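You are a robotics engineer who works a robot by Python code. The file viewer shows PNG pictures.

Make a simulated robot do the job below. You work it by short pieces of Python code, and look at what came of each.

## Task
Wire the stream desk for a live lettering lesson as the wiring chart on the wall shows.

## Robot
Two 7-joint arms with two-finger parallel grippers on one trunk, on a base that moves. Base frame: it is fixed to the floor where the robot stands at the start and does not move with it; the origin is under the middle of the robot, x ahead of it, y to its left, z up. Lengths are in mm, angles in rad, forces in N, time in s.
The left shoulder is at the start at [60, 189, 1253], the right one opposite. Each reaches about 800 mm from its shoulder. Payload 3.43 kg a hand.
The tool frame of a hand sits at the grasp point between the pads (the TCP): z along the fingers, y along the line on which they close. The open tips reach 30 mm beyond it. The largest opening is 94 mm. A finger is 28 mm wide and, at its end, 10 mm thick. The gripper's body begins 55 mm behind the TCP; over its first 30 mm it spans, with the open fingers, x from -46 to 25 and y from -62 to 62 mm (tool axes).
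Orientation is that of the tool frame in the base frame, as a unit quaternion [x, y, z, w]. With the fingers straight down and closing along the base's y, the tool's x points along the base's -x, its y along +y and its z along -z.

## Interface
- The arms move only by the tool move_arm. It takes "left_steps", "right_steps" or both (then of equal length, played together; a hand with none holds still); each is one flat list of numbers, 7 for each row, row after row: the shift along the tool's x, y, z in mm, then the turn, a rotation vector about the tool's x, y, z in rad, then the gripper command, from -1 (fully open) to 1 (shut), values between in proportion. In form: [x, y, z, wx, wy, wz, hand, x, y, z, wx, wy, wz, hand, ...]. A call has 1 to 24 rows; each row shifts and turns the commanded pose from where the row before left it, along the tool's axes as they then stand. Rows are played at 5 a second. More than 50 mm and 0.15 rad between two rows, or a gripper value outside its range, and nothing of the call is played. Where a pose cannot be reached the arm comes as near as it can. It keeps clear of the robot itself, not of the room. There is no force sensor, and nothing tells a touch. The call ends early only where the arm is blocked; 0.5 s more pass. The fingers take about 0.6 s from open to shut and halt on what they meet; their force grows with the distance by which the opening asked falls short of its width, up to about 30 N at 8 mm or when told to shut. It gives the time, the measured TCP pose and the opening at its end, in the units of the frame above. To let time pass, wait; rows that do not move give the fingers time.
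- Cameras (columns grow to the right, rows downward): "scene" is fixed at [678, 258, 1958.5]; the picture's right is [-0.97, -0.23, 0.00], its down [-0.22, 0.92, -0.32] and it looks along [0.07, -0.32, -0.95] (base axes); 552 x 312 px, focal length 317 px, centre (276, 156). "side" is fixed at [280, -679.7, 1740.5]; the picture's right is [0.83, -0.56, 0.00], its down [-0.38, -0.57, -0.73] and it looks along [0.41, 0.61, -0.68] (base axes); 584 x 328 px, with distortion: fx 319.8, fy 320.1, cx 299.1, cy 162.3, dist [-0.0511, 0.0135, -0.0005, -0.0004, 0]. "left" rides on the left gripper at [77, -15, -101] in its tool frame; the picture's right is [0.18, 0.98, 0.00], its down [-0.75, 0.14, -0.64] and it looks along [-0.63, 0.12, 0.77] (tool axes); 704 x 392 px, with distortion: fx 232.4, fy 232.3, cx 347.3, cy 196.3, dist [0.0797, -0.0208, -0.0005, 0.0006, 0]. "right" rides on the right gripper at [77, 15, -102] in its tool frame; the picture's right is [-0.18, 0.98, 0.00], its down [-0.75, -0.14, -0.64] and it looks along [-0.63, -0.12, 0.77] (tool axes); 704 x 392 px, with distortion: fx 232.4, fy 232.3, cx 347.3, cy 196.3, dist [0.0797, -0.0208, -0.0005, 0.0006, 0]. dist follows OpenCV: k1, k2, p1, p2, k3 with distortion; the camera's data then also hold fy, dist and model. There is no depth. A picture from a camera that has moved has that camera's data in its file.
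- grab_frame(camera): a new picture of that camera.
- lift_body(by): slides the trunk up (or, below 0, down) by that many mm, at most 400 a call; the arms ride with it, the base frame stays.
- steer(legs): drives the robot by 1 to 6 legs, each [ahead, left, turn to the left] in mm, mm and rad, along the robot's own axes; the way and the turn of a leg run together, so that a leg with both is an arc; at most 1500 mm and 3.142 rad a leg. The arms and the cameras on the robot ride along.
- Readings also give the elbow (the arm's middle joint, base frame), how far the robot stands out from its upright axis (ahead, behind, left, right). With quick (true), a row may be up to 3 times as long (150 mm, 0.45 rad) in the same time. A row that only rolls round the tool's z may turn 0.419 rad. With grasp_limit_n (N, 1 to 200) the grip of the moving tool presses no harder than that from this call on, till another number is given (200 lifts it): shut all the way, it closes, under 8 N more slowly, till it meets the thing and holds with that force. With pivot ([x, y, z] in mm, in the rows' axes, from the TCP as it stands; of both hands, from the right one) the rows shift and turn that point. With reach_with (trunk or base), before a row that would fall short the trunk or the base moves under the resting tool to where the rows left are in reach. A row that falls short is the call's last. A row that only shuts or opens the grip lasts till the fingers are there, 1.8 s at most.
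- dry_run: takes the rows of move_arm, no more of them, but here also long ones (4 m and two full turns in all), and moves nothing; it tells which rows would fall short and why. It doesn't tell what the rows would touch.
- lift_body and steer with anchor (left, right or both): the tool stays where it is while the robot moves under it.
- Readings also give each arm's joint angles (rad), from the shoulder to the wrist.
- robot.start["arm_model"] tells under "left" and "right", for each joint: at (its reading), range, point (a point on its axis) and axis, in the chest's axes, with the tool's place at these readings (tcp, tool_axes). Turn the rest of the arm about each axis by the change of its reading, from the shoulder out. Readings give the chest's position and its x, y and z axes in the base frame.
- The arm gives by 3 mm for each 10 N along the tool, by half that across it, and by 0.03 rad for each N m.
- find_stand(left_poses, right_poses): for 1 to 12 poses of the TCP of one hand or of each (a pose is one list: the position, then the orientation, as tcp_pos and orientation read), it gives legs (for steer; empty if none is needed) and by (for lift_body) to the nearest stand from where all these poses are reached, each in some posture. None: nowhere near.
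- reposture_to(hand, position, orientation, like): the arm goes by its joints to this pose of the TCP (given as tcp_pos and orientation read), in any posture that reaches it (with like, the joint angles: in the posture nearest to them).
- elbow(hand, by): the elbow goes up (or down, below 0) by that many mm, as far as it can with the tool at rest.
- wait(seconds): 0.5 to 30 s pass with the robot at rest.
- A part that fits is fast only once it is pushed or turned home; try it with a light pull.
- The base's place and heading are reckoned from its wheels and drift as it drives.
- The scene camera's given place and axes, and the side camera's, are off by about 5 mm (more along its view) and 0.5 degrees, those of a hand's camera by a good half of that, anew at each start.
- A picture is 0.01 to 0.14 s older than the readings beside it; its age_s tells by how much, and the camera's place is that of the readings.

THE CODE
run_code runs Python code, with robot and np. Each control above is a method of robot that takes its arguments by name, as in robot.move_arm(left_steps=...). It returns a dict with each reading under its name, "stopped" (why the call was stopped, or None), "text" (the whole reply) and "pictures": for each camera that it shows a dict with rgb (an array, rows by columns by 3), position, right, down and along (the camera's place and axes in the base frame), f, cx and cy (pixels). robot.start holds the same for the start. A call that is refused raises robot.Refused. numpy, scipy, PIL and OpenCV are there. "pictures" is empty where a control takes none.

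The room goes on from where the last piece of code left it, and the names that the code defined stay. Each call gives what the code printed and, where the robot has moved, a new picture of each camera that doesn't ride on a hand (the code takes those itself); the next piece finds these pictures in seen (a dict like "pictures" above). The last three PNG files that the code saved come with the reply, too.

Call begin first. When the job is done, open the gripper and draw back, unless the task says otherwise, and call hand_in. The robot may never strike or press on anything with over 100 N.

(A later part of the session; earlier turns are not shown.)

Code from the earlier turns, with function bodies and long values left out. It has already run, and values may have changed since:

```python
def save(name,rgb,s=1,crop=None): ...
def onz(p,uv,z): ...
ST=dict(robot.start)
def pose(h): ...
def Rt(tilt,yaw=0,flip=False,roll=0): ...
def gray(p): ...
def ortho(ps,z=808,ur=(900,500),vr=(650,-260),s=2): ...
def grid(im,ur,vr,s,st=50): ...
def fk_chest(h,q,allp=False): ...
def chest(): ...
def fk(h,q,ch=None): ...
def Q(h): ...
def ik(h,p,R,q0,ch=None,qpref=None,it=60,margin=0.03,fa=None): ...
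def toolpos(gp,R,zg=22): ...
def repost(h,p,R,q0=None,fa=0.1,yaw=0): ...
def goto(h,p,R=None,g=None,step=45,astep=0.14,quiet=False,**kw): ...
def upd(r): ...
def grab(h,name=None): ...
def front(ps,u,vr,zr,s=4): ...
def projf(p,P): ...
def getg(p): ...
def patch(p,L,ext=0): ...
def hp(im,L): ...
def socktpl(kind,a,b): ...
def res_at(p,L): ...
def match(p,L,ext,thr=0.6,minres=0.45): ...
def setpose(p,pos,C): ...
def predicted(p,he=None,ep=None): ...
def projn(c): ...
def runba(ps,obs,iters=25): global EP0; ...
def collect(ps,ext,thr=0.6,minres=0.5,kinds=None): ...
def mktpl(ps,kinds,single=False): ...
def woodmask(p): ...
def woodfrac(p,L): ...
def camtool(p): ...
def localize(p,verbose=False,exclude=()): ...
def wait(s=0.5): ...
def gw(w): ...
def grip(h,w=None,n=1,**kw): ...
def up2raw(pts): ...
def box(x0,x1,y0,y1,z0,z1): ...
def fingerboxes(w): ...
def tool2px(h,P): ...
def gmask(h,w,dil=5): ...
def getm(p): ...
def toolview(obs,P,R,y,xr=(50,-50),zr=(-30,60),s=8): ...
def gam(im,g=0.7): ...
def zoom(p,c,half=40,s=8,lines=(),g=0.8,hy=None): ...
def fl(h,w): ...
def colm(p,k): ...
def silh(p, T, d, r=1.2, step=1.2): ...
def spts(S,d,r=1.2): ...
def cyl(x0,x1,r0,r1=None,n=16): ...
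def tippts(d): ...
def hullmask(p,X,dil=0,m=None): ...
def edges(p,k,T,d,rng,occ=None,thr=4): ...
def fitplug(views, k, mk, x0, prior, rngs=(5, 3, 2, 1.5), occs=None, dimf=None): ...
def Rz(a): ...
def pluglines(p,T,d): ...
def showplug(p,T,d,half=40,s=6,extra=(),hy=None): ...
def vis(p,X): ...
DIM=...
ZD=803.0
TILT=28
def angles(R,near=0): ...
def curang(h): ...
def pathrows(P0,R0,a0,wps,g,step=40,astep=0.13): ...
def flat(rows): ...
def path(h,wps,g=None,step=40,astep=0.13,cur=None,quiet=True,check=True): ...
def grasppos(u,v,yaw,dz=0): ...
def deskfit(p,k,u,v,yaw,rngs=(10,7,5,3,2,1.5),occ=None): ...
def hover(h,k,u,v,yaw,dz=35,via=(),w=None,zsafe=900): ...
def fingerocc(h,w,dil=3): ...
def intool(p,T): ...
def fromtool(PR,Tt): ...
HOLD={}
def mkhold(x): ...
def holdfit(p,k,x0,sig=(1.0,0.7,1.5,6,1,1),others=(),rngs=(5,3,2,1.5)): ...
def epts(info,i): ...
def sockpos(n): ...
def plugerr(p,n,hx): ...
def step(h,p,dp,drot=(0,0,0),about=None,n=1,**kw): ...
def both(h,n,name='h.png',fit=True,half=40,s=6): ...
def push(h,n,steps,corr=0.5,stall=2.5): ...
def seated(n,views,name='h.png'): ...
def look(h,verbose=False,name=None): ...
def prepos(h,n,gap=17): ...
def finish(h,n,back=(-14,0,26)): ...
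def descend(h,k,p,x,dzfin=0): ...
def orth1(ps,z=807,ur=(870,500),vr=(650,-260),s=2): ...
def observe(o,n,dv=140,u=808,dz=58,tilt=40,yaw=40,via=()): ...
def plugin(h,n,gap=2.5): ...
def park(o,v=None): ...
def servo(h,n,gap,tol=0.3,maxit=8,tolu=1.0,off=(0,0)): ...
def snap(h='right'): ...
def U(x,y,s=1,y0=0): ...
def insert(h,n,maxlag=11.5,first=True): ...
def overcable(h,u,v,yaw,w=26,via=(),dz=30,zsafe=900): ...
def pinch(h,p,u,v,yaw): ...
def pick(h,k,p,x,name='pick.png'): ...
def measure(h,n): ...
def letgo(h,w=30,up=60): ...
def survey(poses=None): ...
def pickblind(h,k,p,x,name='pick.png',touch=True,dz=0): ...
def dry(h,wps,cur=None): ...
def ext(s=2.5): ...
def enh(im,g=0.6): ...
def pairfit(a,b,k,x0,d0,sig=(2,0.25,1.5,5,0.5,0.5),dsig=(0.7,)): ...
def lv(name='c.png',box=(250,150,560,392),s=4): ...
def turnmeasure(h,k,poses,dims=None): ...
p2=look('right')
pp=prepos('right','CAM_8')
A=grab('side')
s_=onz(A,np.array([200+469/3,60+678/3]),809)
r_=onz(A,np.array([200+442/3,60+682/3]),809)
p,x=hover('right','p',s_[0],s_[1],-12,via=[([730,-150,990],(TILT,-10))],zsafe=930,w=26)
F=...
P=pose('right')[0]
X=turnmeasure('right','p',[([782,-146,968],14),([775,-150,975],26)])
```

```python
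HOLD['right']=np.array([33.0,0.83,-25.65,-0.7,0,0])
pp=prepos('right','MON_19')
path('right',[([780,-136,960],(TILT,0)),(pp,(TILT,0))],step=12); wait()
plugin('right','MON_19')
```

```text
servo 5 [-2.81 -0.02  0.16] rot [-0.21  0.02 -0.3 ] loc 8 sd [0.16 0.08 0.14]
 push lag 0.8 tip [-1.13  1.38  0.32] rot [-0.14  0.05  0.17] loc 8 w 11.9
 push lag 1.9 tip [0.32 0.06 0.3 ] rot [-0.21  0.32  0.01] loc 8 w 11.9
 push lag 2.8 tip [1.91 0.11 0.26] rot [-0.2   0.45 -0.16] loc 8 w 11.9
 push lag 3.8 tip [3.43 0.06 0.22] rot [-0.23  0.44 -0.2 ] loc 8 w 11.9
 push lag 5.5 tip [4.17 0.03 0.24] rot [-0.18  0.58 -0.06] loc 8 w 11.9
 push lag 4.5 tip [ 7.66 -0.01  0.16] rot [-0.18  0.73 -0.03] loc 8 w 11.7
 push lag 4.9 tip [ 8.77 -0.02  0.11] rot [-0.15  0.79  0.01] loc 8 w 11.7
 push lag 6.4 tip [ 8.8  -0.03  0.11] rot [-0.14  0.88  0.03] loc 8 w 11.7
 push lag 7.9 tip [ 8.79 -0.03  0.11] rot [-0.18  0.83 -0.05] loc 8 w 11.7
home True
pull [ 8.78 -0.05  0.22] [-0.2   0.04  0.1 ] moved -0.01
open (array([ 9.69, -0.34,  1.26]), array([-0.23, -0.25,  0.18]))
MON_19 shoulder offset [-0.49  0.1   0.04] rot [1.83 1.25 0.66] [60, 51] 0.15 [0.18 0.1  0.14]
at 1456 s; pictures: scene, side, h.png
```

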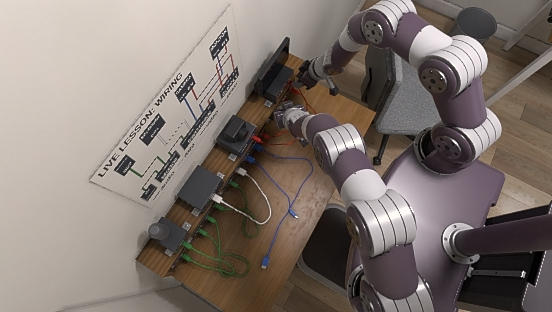

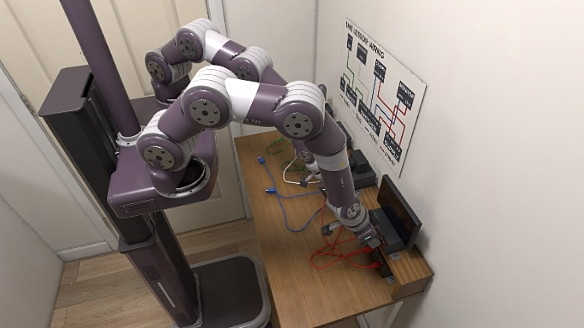

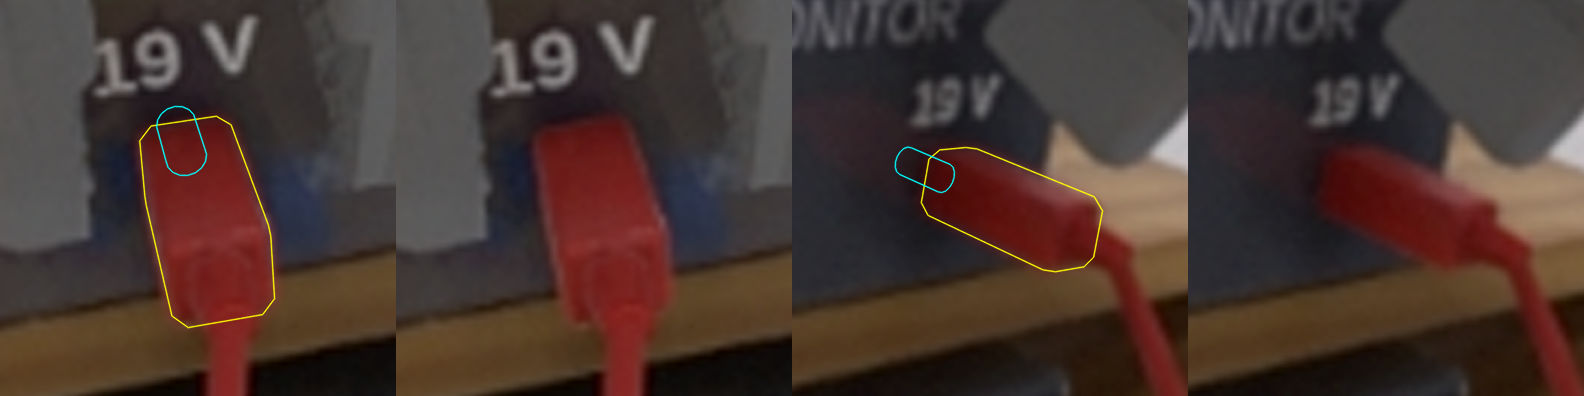

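```python
path('left',[([745,60,1030],(40,-35)),([700,400,1030],(35,-30)),([700,560,1000],(35,-15))])
P=pose('right')[0]
path('right',[(P+[-45,0,35],(TILT,0)),([640,60,1000],(TILT,60)),([600,200,920],(TILT,90))],g=-1.); wait(); p1=look('right')
path('right',[([570,262,925],(TILT,15))]); wait(); p2=look('right')
save('o.png',np.hstack([orth1([p1],z=808,ur=(720,520),vr=(380,140),s=3.5),orth1([p2],z=808,ur=(720,520),vr=(380,140),s=3.5)]))
save('c.png',np.hstack([p1['rgb'][::-1,::-1],p2['rgb'][::-1,::-1]]),1.3)
```

```text
Traceback (most recent call last):
  File "code172", line 4, in <module>
    path('right',[([570,262,925],(TILT,15))]); wait(); p2=look('right')
    ~~~~^^^^^^^^^^^^^^^^^^^^^^^^^^^^^^^^^^^^^
  File "code29", line 28, in path
    if bad: raise RuntimeError('dry run: '+str(bad))
            ^^^^^^^^^^^^^^^^^^^^^^^^^^^^^^^^^^^^^^^^
RuntimeError: dry run: ["right hand would fall short: row 11 (row 11: the arm would meet the robot's body; short by 6.0 mm and 0.122 rad; the last pose is in reach with the trunk moved by -300.0 mm; with reach_with the robot looks for a place from which the rows are in reach)"]
at 1465 s; pictures: scene, side
```

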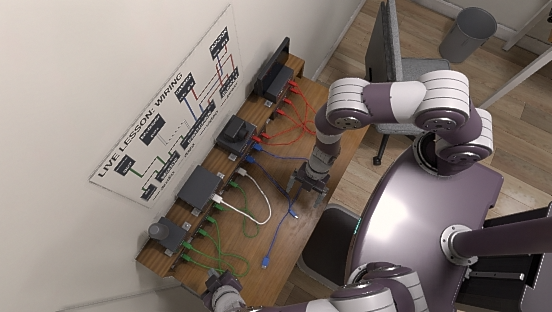

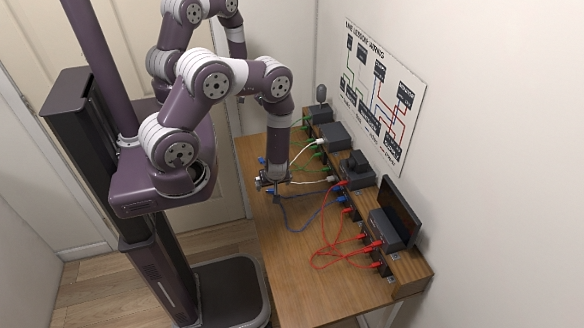

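```python
path('right',[([600,285,925],(TILT,110))]); wait(); p2=look('right')
save('o.png',np.hstack([orth1([p1],z=808,ur=(720,520),vr=(380,140),s=3.5),orth1([p2],z=808,ur=(720,520),vr=(380,140),s=3.5)]))
save('c.png',np.hstack([p1['rgb'][::-1,::-1],p2['rgb'][::-1,::-1]]),1.3)
```

```text
at 1466 s; pictures: scene, side, o.png, c.png
```

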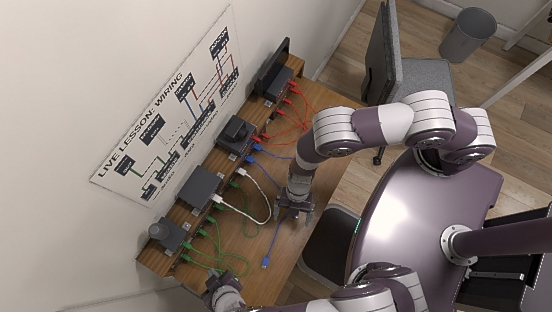

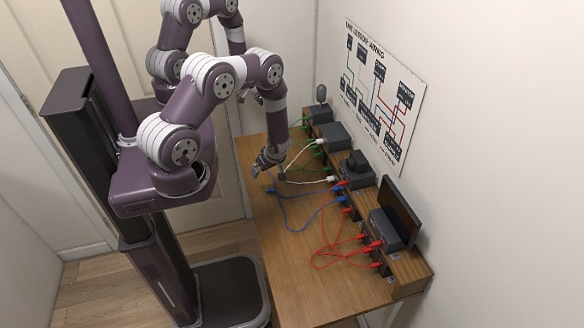

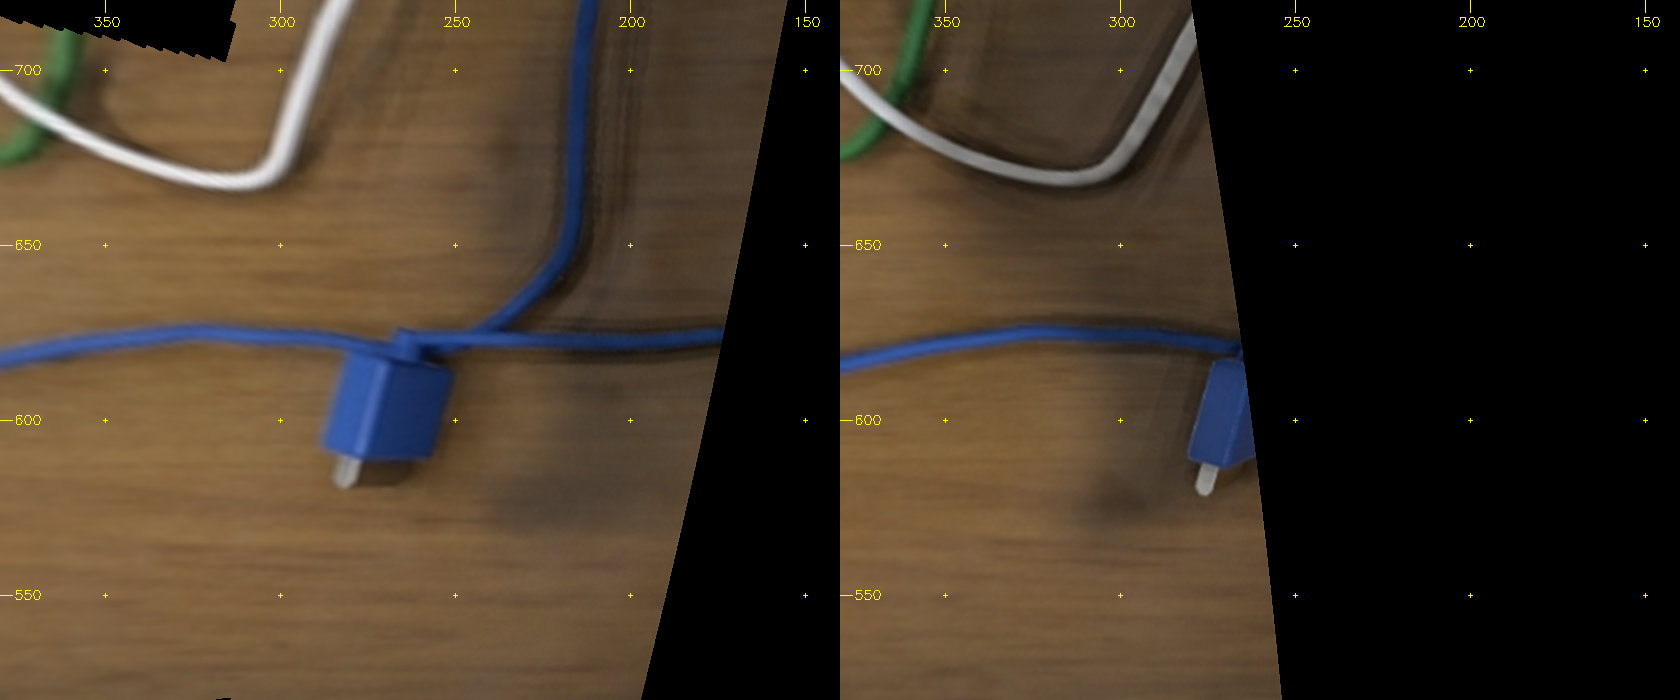

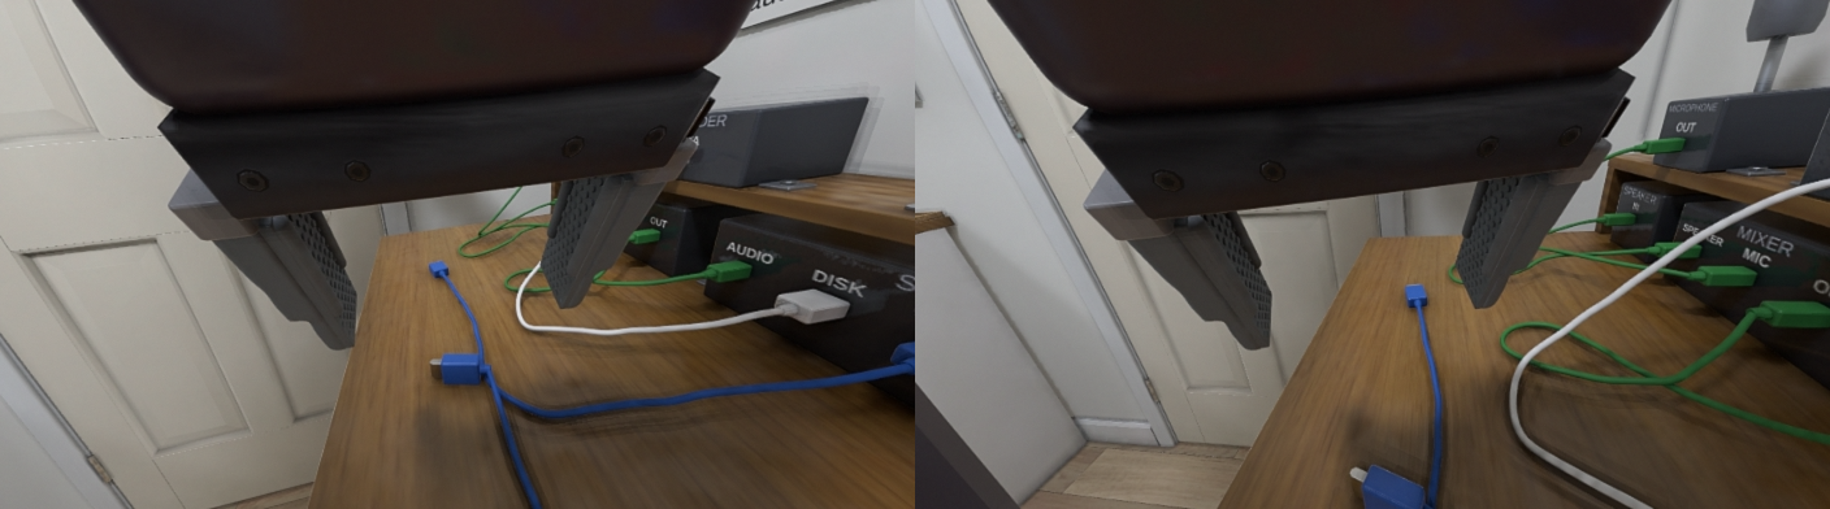

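```python
p=overcable('right',623,190,92,w=22,zsafe=905)
pinch('right',p,623,190,92)
path('right',[([620,185,842],(TILT,92)),([595,120,842],(TILT,88)),([592,70,840],(TILT,88))],step=8,check=False); wait()
save('c.png',snap('right'),1.5)
letgo('right',22,70); path('right',[([590,90,915],(TILT,90))],g=-1.); wait(); p2=look('right')
save('o.png',orth1([p2],z=808,ur=(720,520),vr=(300,20),s=3.5)); ext()
```

```text
right [622.26 188.93 863.  ] [28.47 92.27  0.15] w 22.3 q [-0.29  1.03  0.86  1.34 -1.16 -0.53 -0.18] t 1467.9
pinched 2.4
at 1482 s; pictures: scene, side, c.png, o.png, b.png
```

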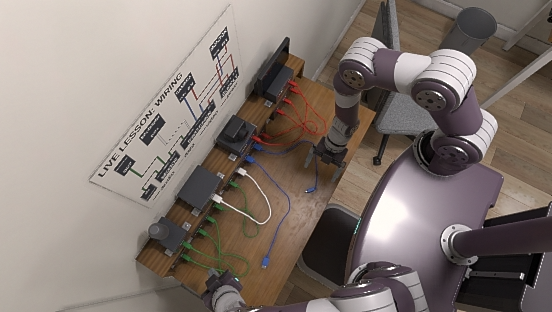

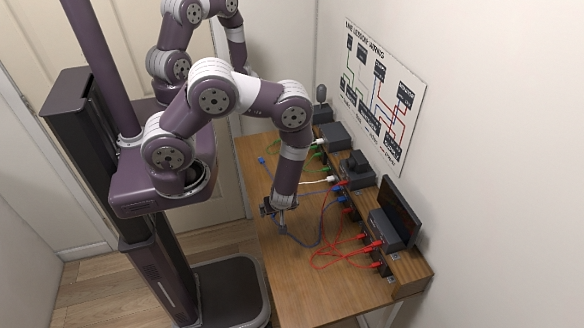

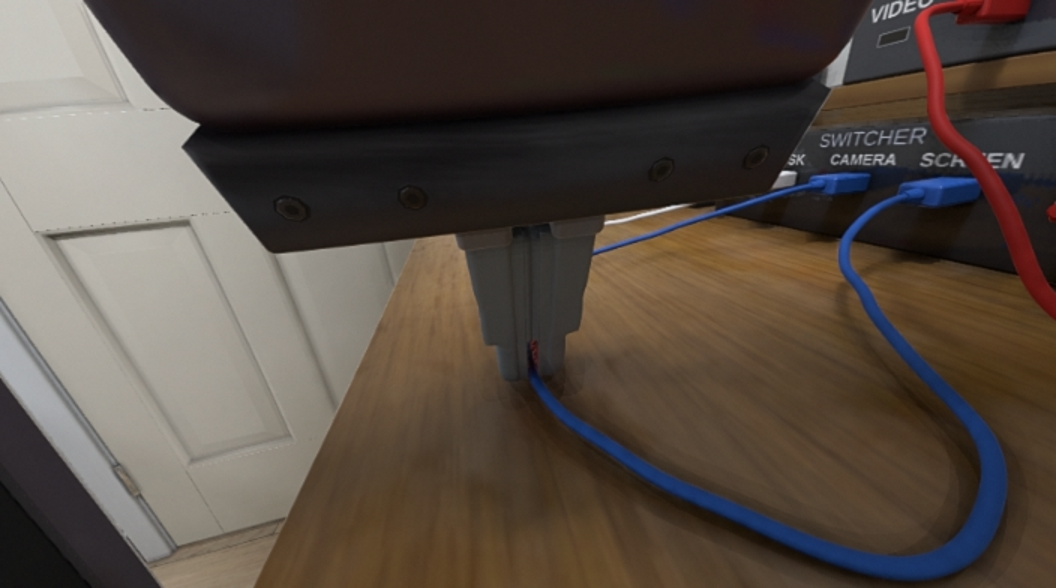

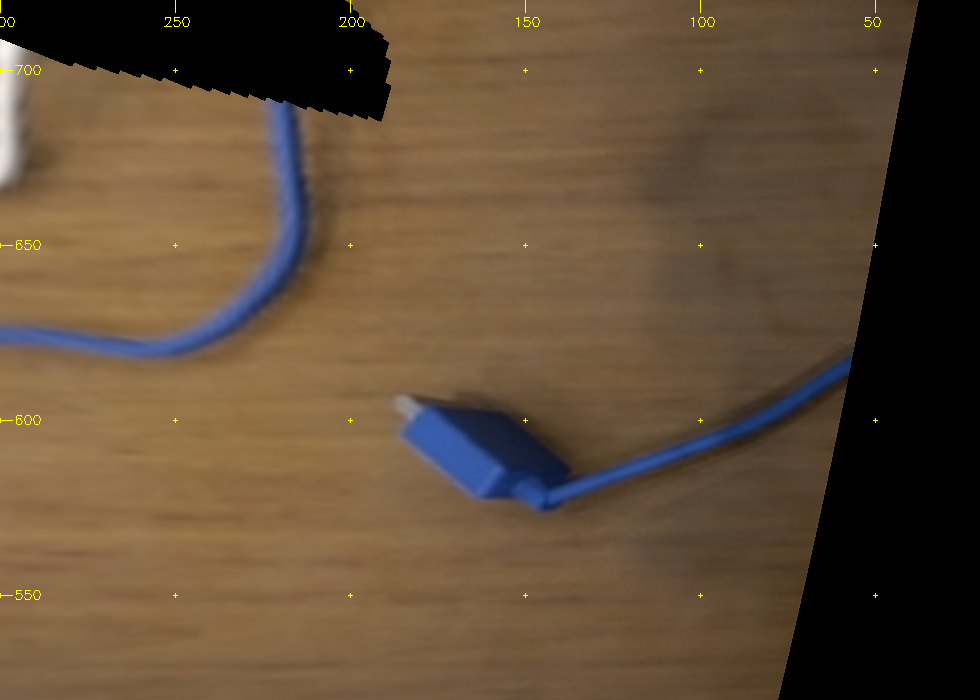

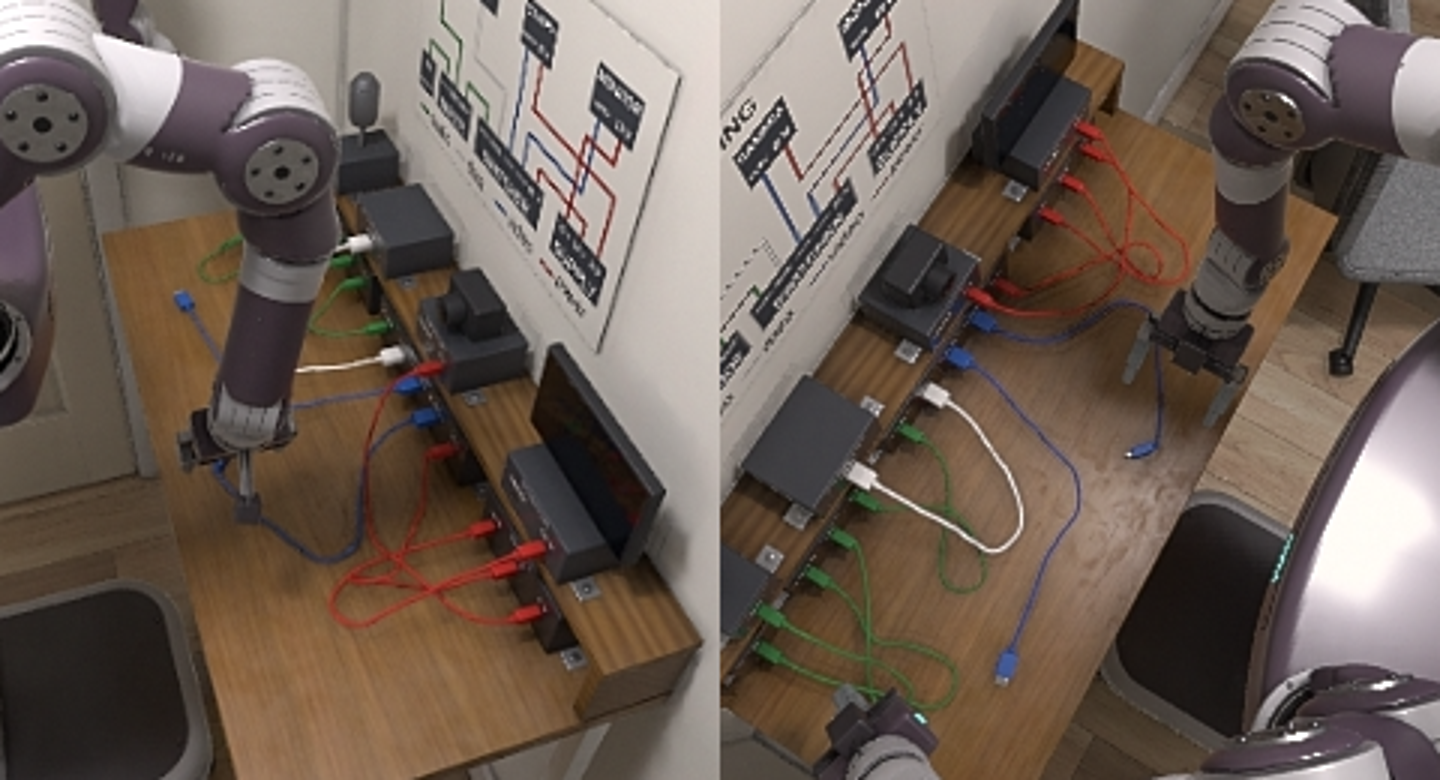

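```python
def edgefit(p,u,v,yaw,rngs=(8,5,3,2,1.5)):
    d=dict(DIM['h'],W=11.3,H=19.6,tw=4.5,th=14); mk=lambda x:(np.array([x[0],x[1],x[3]]),Rz(x[2])); x0=np.array([u,v,yaw,ZD+9.8])
    x,info=fitplug([p],'h',mk,x0,lambda x:(x-x0)/[10,10,15,0.15],rngs=rngs,dimf=lambda x:d); print('edge fit',x,info['n'],info['med']); return x,showplug(p,mk(x),d,40,5)
x,im=edgefit(p2,600,168,50)
R_=Rz(x[2]); c=np.r_[x[:2],0]-R_[:,0]*(14+5)
G=c-R_[:,1]*(5.65+10+9)
path('right',[(np.r_[G[:2],900],(TILT,x[2])),(np.r_[G[:2],865],(TILT,x[2]))],g=1.); wait(); p=look('right')
x,im2=edgefit(p,*x[:3],rngs=(5,3,2,1.5)); save('z.png',np.hstack([im,im2])); save('c.png',p['rgb'][::-1,::-1],1.5); print(camtool(p)[0],p['loc'])
```

```text
edge fit [598.99 164.54  50.18 812.79] [60] 0.11
edge fit [596.49 165.66  49.94 812.83] [96] 0.1
[604.1  138.91 862.67] 0
at 1485 s; pictures: scene, side, z.png, c.png
```

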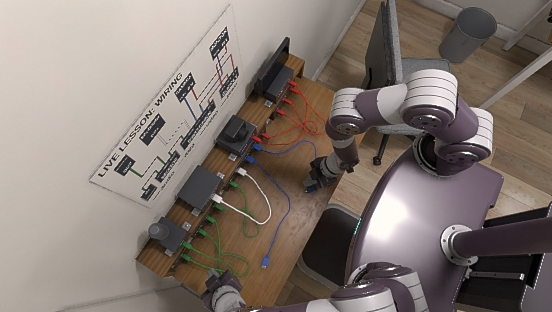

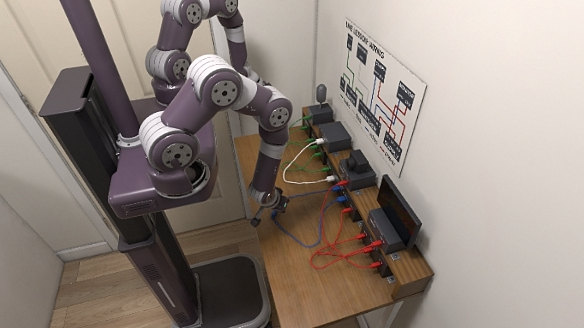

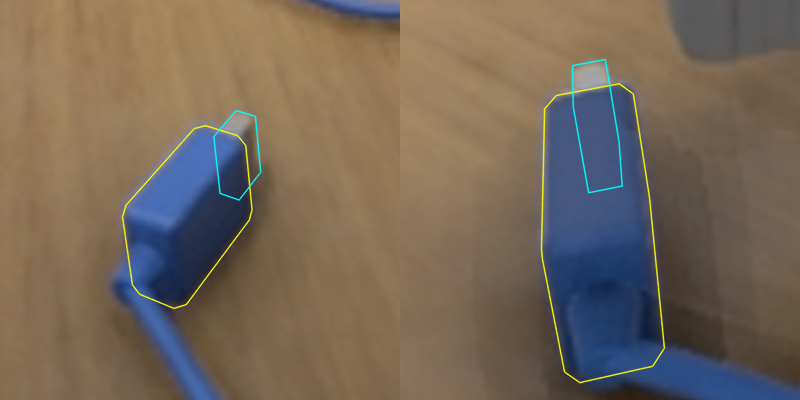

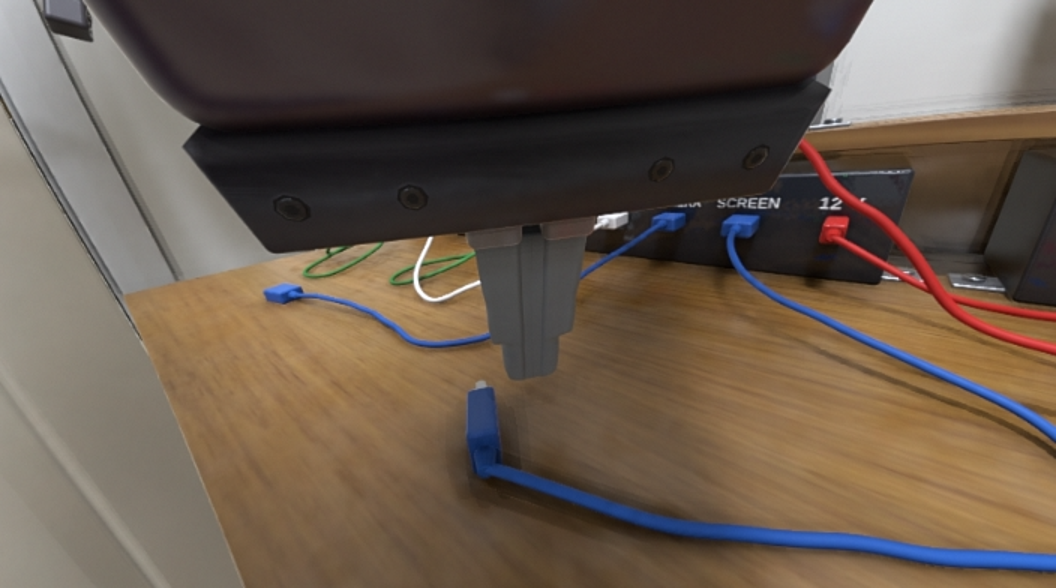

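```python
R_=Rz(x[2]); c=np.r_[x[:2],0]-R_[:,0]*19
path('right',[(c-R_[:,1]*23+[0,0,847],(TILT,x[2]))],cur=camtool(p),step=8,check=False); wait(); p=look('right'); print(camtool(p)[0])
path('right',[(c-R_[:,1]*1+[0,0,847],(TILT,x[2]))],cur=camtool(p),step=4,check=False); wait(); im=snap('right')
path('right',[(c-R_[:,1]*3+[0,0,885],(TILT,x[2]))],step=12,check=False); grip('right',36); wait(); p=look('right')
save('c.png',np.hstack([im,p['rgb'][::-1,::-1]]),1.3); save('o.png',orth1([p],z=808,ur=(660,530),vr=(250,80),s=4))
```

```text
[603.52 133.57 848.  ]
at 1491 s; pictures: scene, side, c.png, o.png
```

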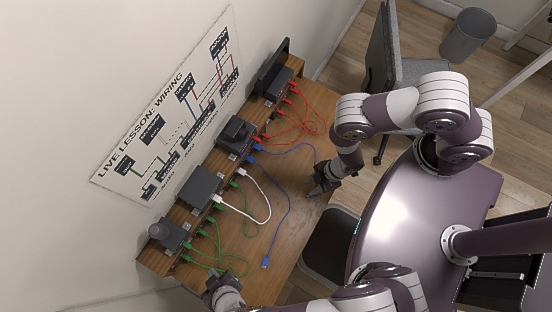

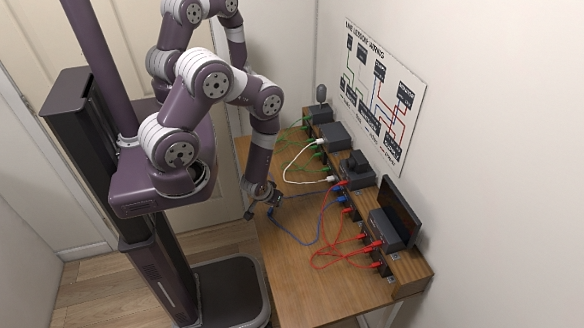

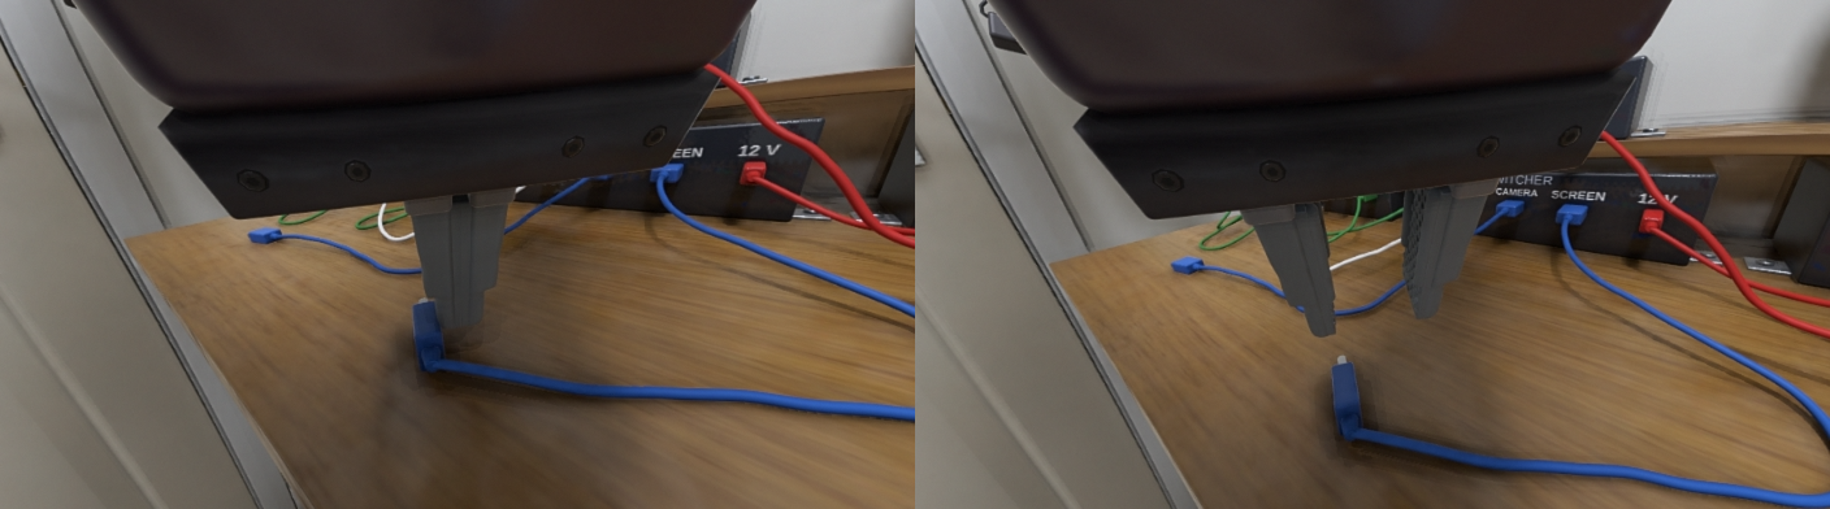

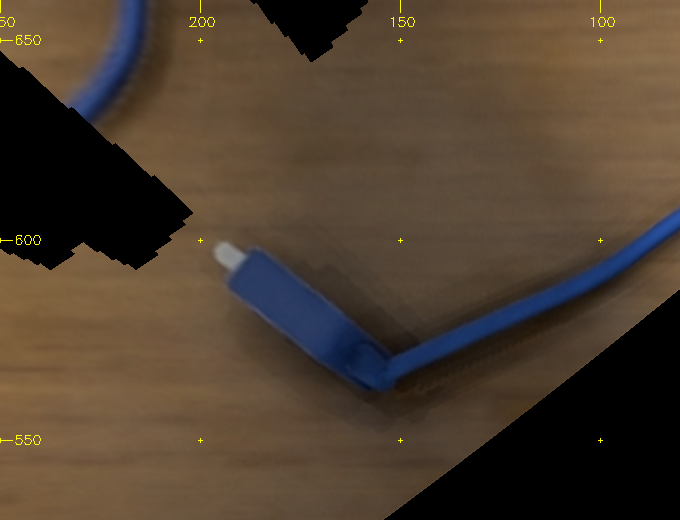

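```python
x,im=edgefit(p,586,178,48); save('z.png',im)
for tl_,ro in [(28,45),(15,45),(15,50),(20,48)]:
    R=Rt(tl_,x[2],roll=ro)
    fin=np.array([[a_,b_,c_] for a_ in(-14,14) for b_,c_ in((-15.6,28),(15.6,28),(-21,12),(21,12))])
    body=np.array([[a_,b_,c_] for a_ in(-46,25) for b_ in(-62,62) for c_ in(-55,-85)]+[[a_,b_,-100] for a_ in(-60,40) for b_ in(-70,70)])
    cam=np.array([[77+a_,15+b_,-102+c_] for a_ in(-25,25) for b_ in(-25,25) for c_ in(-25,25)])
    print(tl_,ro,[(q@R.T)[:,2].min().round(1) for q in(fin,body,cam)], R@[0,0,-270])
R_=Rz(x[2]); G=np.r_[x[:2],0]-R_[:,0]*24
print(dry('right',[(G+[0,0,870],(20,x[2])),(G+[0,0,842],(20,x[2])),(G+[0,0,860],(20,x[2])),(G+[10,-10,850],(20,x[2],46)),(G+[10,-10,835],(20,x[2],46))]))
```

```text
edge fit [584.9  177.46  49.72 812.85] [93] 0.31
28 45 [np.float64(-33.2), np.float64(-17.8), np.float64(7.1)] [  46.64 -205.69  168.57]
15 45 [np.float64(-32.7), np.float64(-10.9), np.float64(26.9)] [  95.5  -172.54  184.41]
15 50 [np.float64(-31.7), np.float64(-17.5), np.float64(23.2)] [ 107.23 -182.48  167.64]
20 48 [np.float64(-32.4), np.float64(-17.2), np.float64(17.6)] [  84.13 -192.36  169.77]
ok
at 1491 s; pictures: scene, side, z.png
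```

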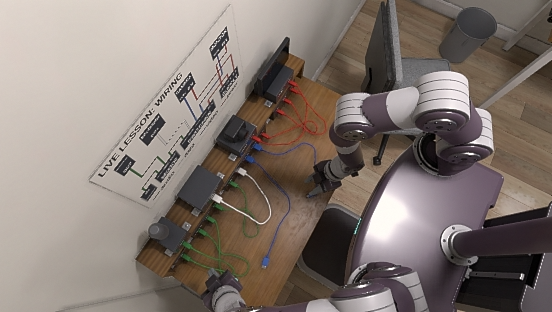

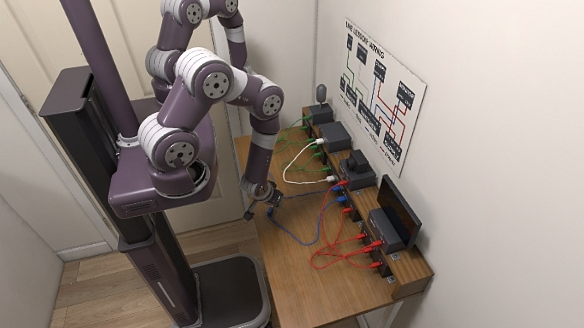

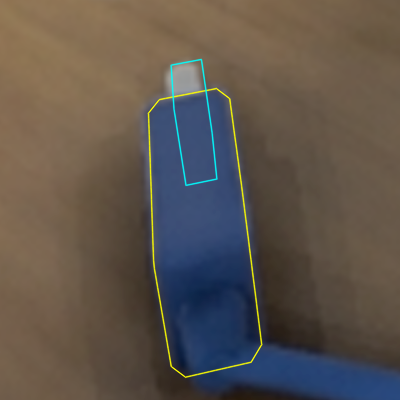

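```python
yw=x[2]; R_=Rz(yw); G=np.r_[x[:2],0]-R_[:,0]*22
path('right',[(G+[0,0,865],(20,yw))],cur=camtool(p),g=gw(28),step=12); wait(); p=look('right')
x,im=edgefit(p,*x[:3],rngs=(5,3,2,1.5)); G=np.r_[x[:2],0]-R_[:,0]*22
path('right',[(G+[0,0,842],(20,yw))],cur=camtool(p),step=8,check=False); wait()
w=grip('right'); wait(); print('w',ST['right_grip_width']); im1=snap('right')
G2=G-R_[:,1]*38
path('right',[(G+[0,0,856],(20,yw)),(G2+[0,0,852],(20,yw,48))],step=8,astep=0.1); wait(); p=look('right'); print(camtool(p)[0],curang('right'))
path('right',[(G2+[0,0,841],(20,yw,48))],cur=camtool(p),step=5,check=False); wait(); print(pose('right')[0]); im2=snap('right')
save('c.png',np.hstack([im1,im2]),1.3); ext()
```

```text
edge fit [584.51 178.96  51.27 812.84] [85] 0.19
w 10.9
[599.83 137.93 852.01] (np.float64(20.61946971293284), np.float64(50.39316758564031), np.float64(47.96864286908498))
[597.3  137.01 840.1 ]
at 1500 s; pictures: scene, side, c.png, b.png
```

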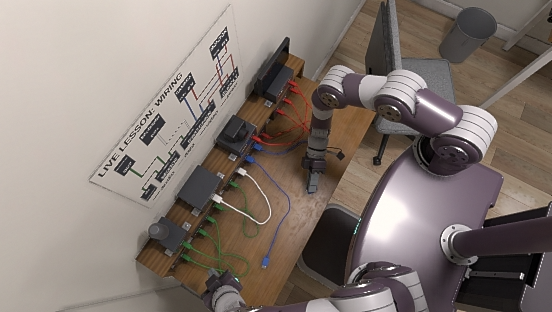

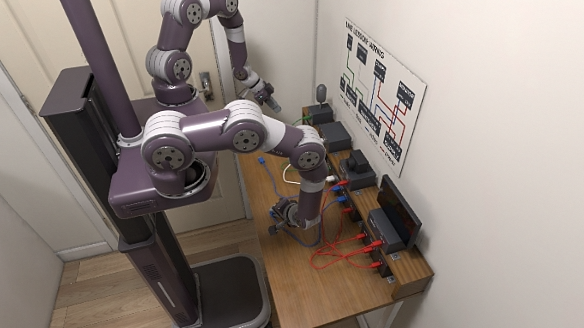

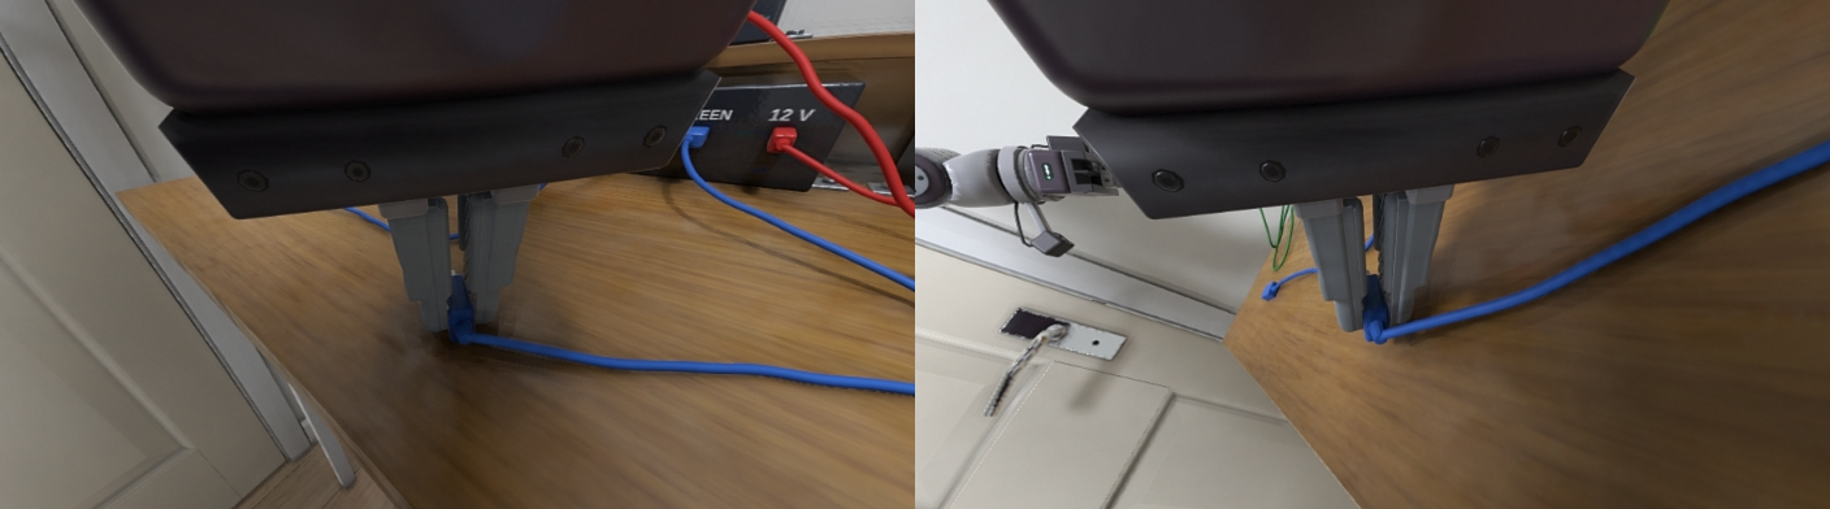

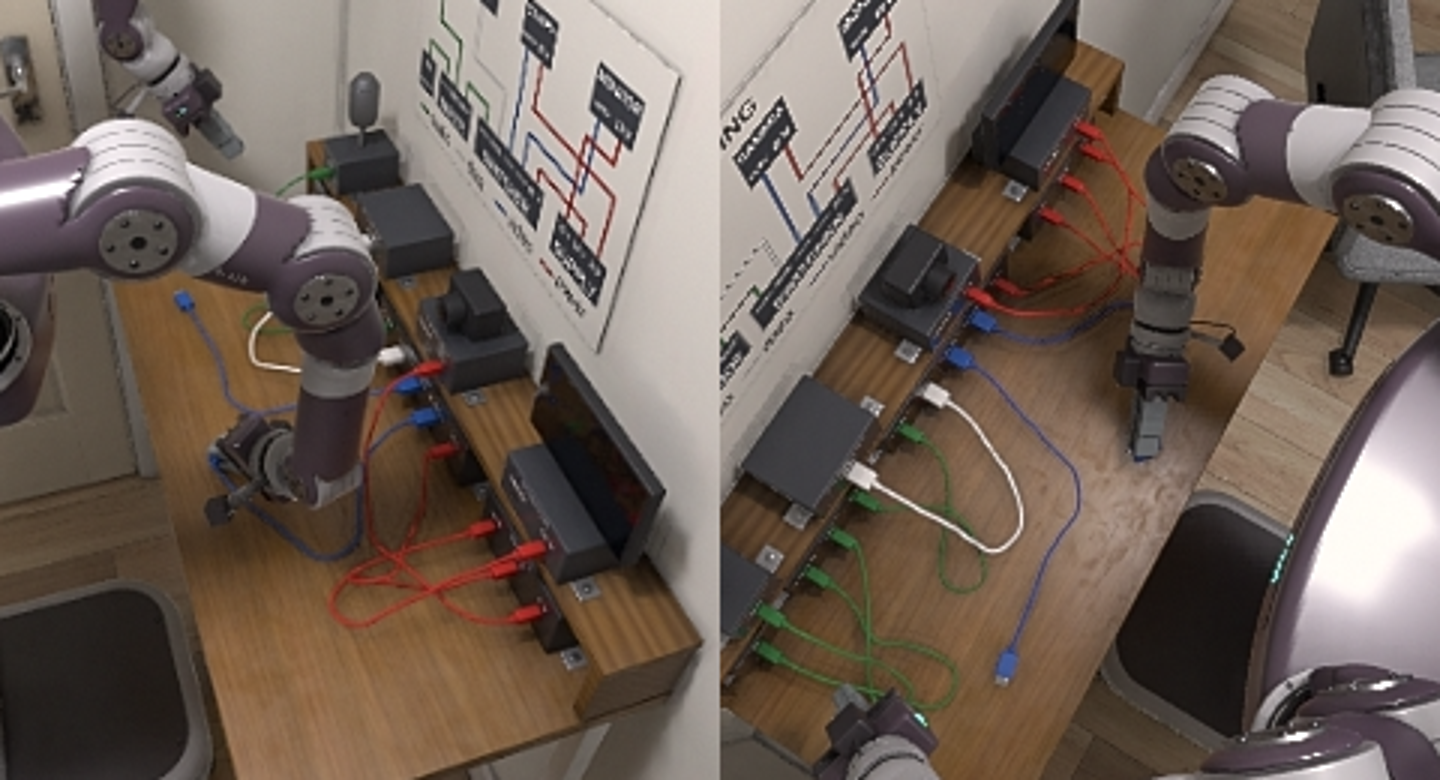

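```python
grip('right',20); wait(); im1=snap('right')
P=pose('right')[0]
path('right',[(P-R_[:,1]*22+[0,0,5],(20,yw,48))],step=4,check=False); wait(); im2=snap('right')
path('right',[(P-R_[:,1]*35+[0,0,50],(20,yw,48)),(np.r_[G[:2],890]-R_[:,1]*10-R_[:,0]*8,(TILT,yw,0))],step=12,g=gw(20)); grip('right',38); wait(); p=look('right')
save('c.png',np.hstack([im1[100:,200:500],im2[100:,200:500],p['rgb'][::-1,::-1][100:,200:500]]),2); save('o.png',orth1([p],z=808,ur=(660,530),vr=(250,80),s=4))
```

```text
at 1507 s; pictures: scene, side, c.png, o.png
```

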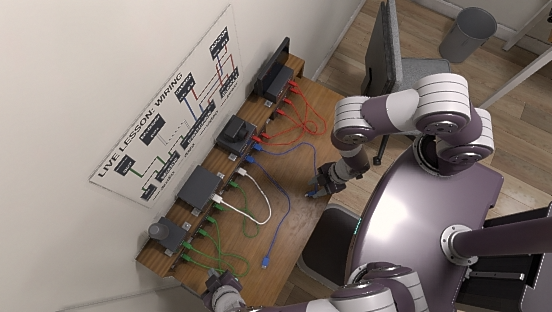

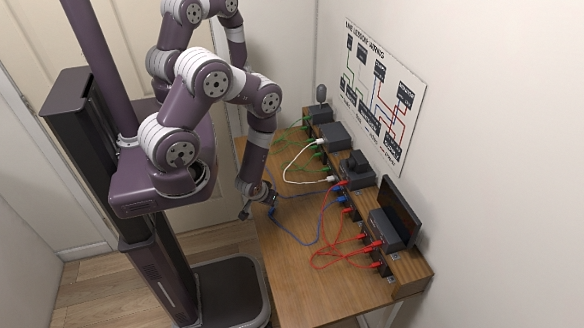

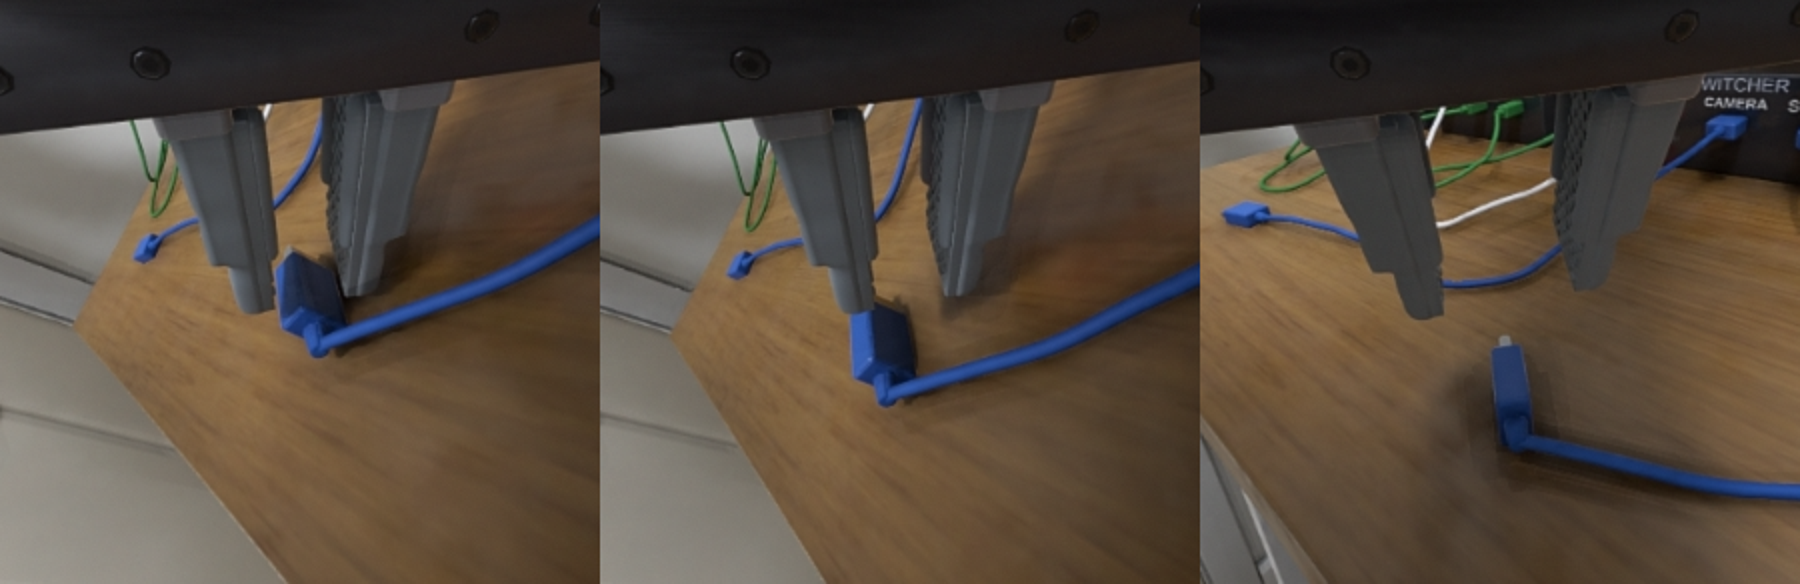

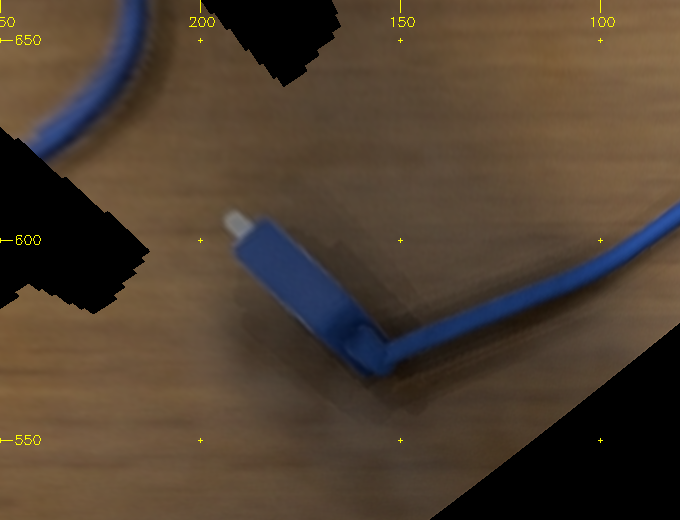

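```python
x,im=edgefit(p,592,176,46)
yw=x[2]; R_=Rz(yw); G=np.r_[x[:2],0]-R_[:,0]*22
y2=112; R2=Rz(y2); J=np.array([585,150,0.]); G2=J+R2[:,0]*14+R2[:,1]*22
wp=[(G+[0,0,865],(20,yw)),(G+[0,0,842],(20,yw)),(G+[0,0,858],(20,yw)),(J+R2[:,0]*14+[0,0,858],(20,y2)),(G2+[0,0,852],(20,y2,-48)),(G2+[0,0,841],(20,y2,-48))]
print(dry('right',wp), G2, G2+Rt(20,y2,roll=-48)@[0,0,-270])
print(dry('right',wp[:5]+[(G2+[0,0,900],(20,y2,-48)),(G2+[0,0,920],(20,y2,-90))]))
```

```text
edge fit [590.32 176.51  45.81 812.89] [84] 0.35
ok [559.36 154.74   0.  ] [419.13  -1.51 169.77]
ok
at 1507 s; pictures: scene, side
```

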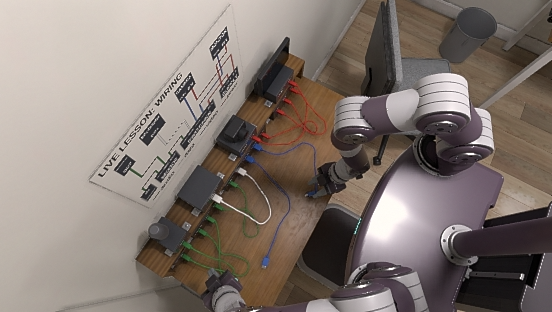

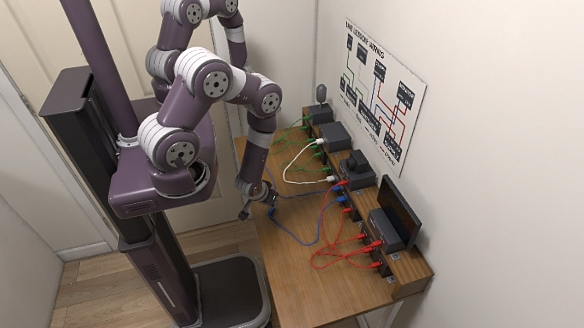

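```python
path('right',[(G+[0,0,865],(20,yw))],cur=camtool(p),g=gw(28),step=12); wait(); p=look('right')
x,im=edgefit(p,*x[:3],rngs=(5,3,2,1.5)); yw=x[2]; R_=Rz(yw); G=np.r_[x[:2],0]-R_[:,0]*22
path('right',[(G+[0,0,842],(20,yw))],cur=camtool(p),step=8,check=False); wait()
w=grip('right'); wait(); print('w',ST['right_grip_width'])
J=np.array([595,150,0.]); G2=J+R2[:,0]*14+R2[:,1]*22
path('right',[(G+[0,0,858],(20,yw)),(J+R2[:,0]*14+[0,0,860],(20,y2)),(G2+[0,0,900],(20,y2,-48)),(G2+[0,0,920],(20,y2,-90))],step=12,astep=0.1,quiet=False); wait(1.0)
im1=snap('right')
path('right',[(G2+[0,0,880],(20,y2,-52)),(G2+[0,0,850],(20,y2,-52))],step=12,astep=0.1); wait(); p=look('right')
path('right',[(G2+[0,0,840.5],(20,y2,-52))],cur=camtool(p),step=5,check=False); wait(); print(pose('right')[0],camtool(look('right'))[0]); im2=snap('right')
save('c.png',np.hstack([im1,im2]),1.3); ext()
```

```text
edge fit [590.17 176.7   46.14 812.8 ] [87] 0.17
w 11.2
right [571.72 152.17 920.1 ] [147.66 -15.27 -89.68] w 11.2 q [-0.09  1.39  1.46  0.81 -0.71 -1.97 -1.89] t 1518.5
[567.78 154.1  841.2 ] [570.16 153.84 841.2 ]
at 1527 s; pictures: scene, side, c.png, b.png
```

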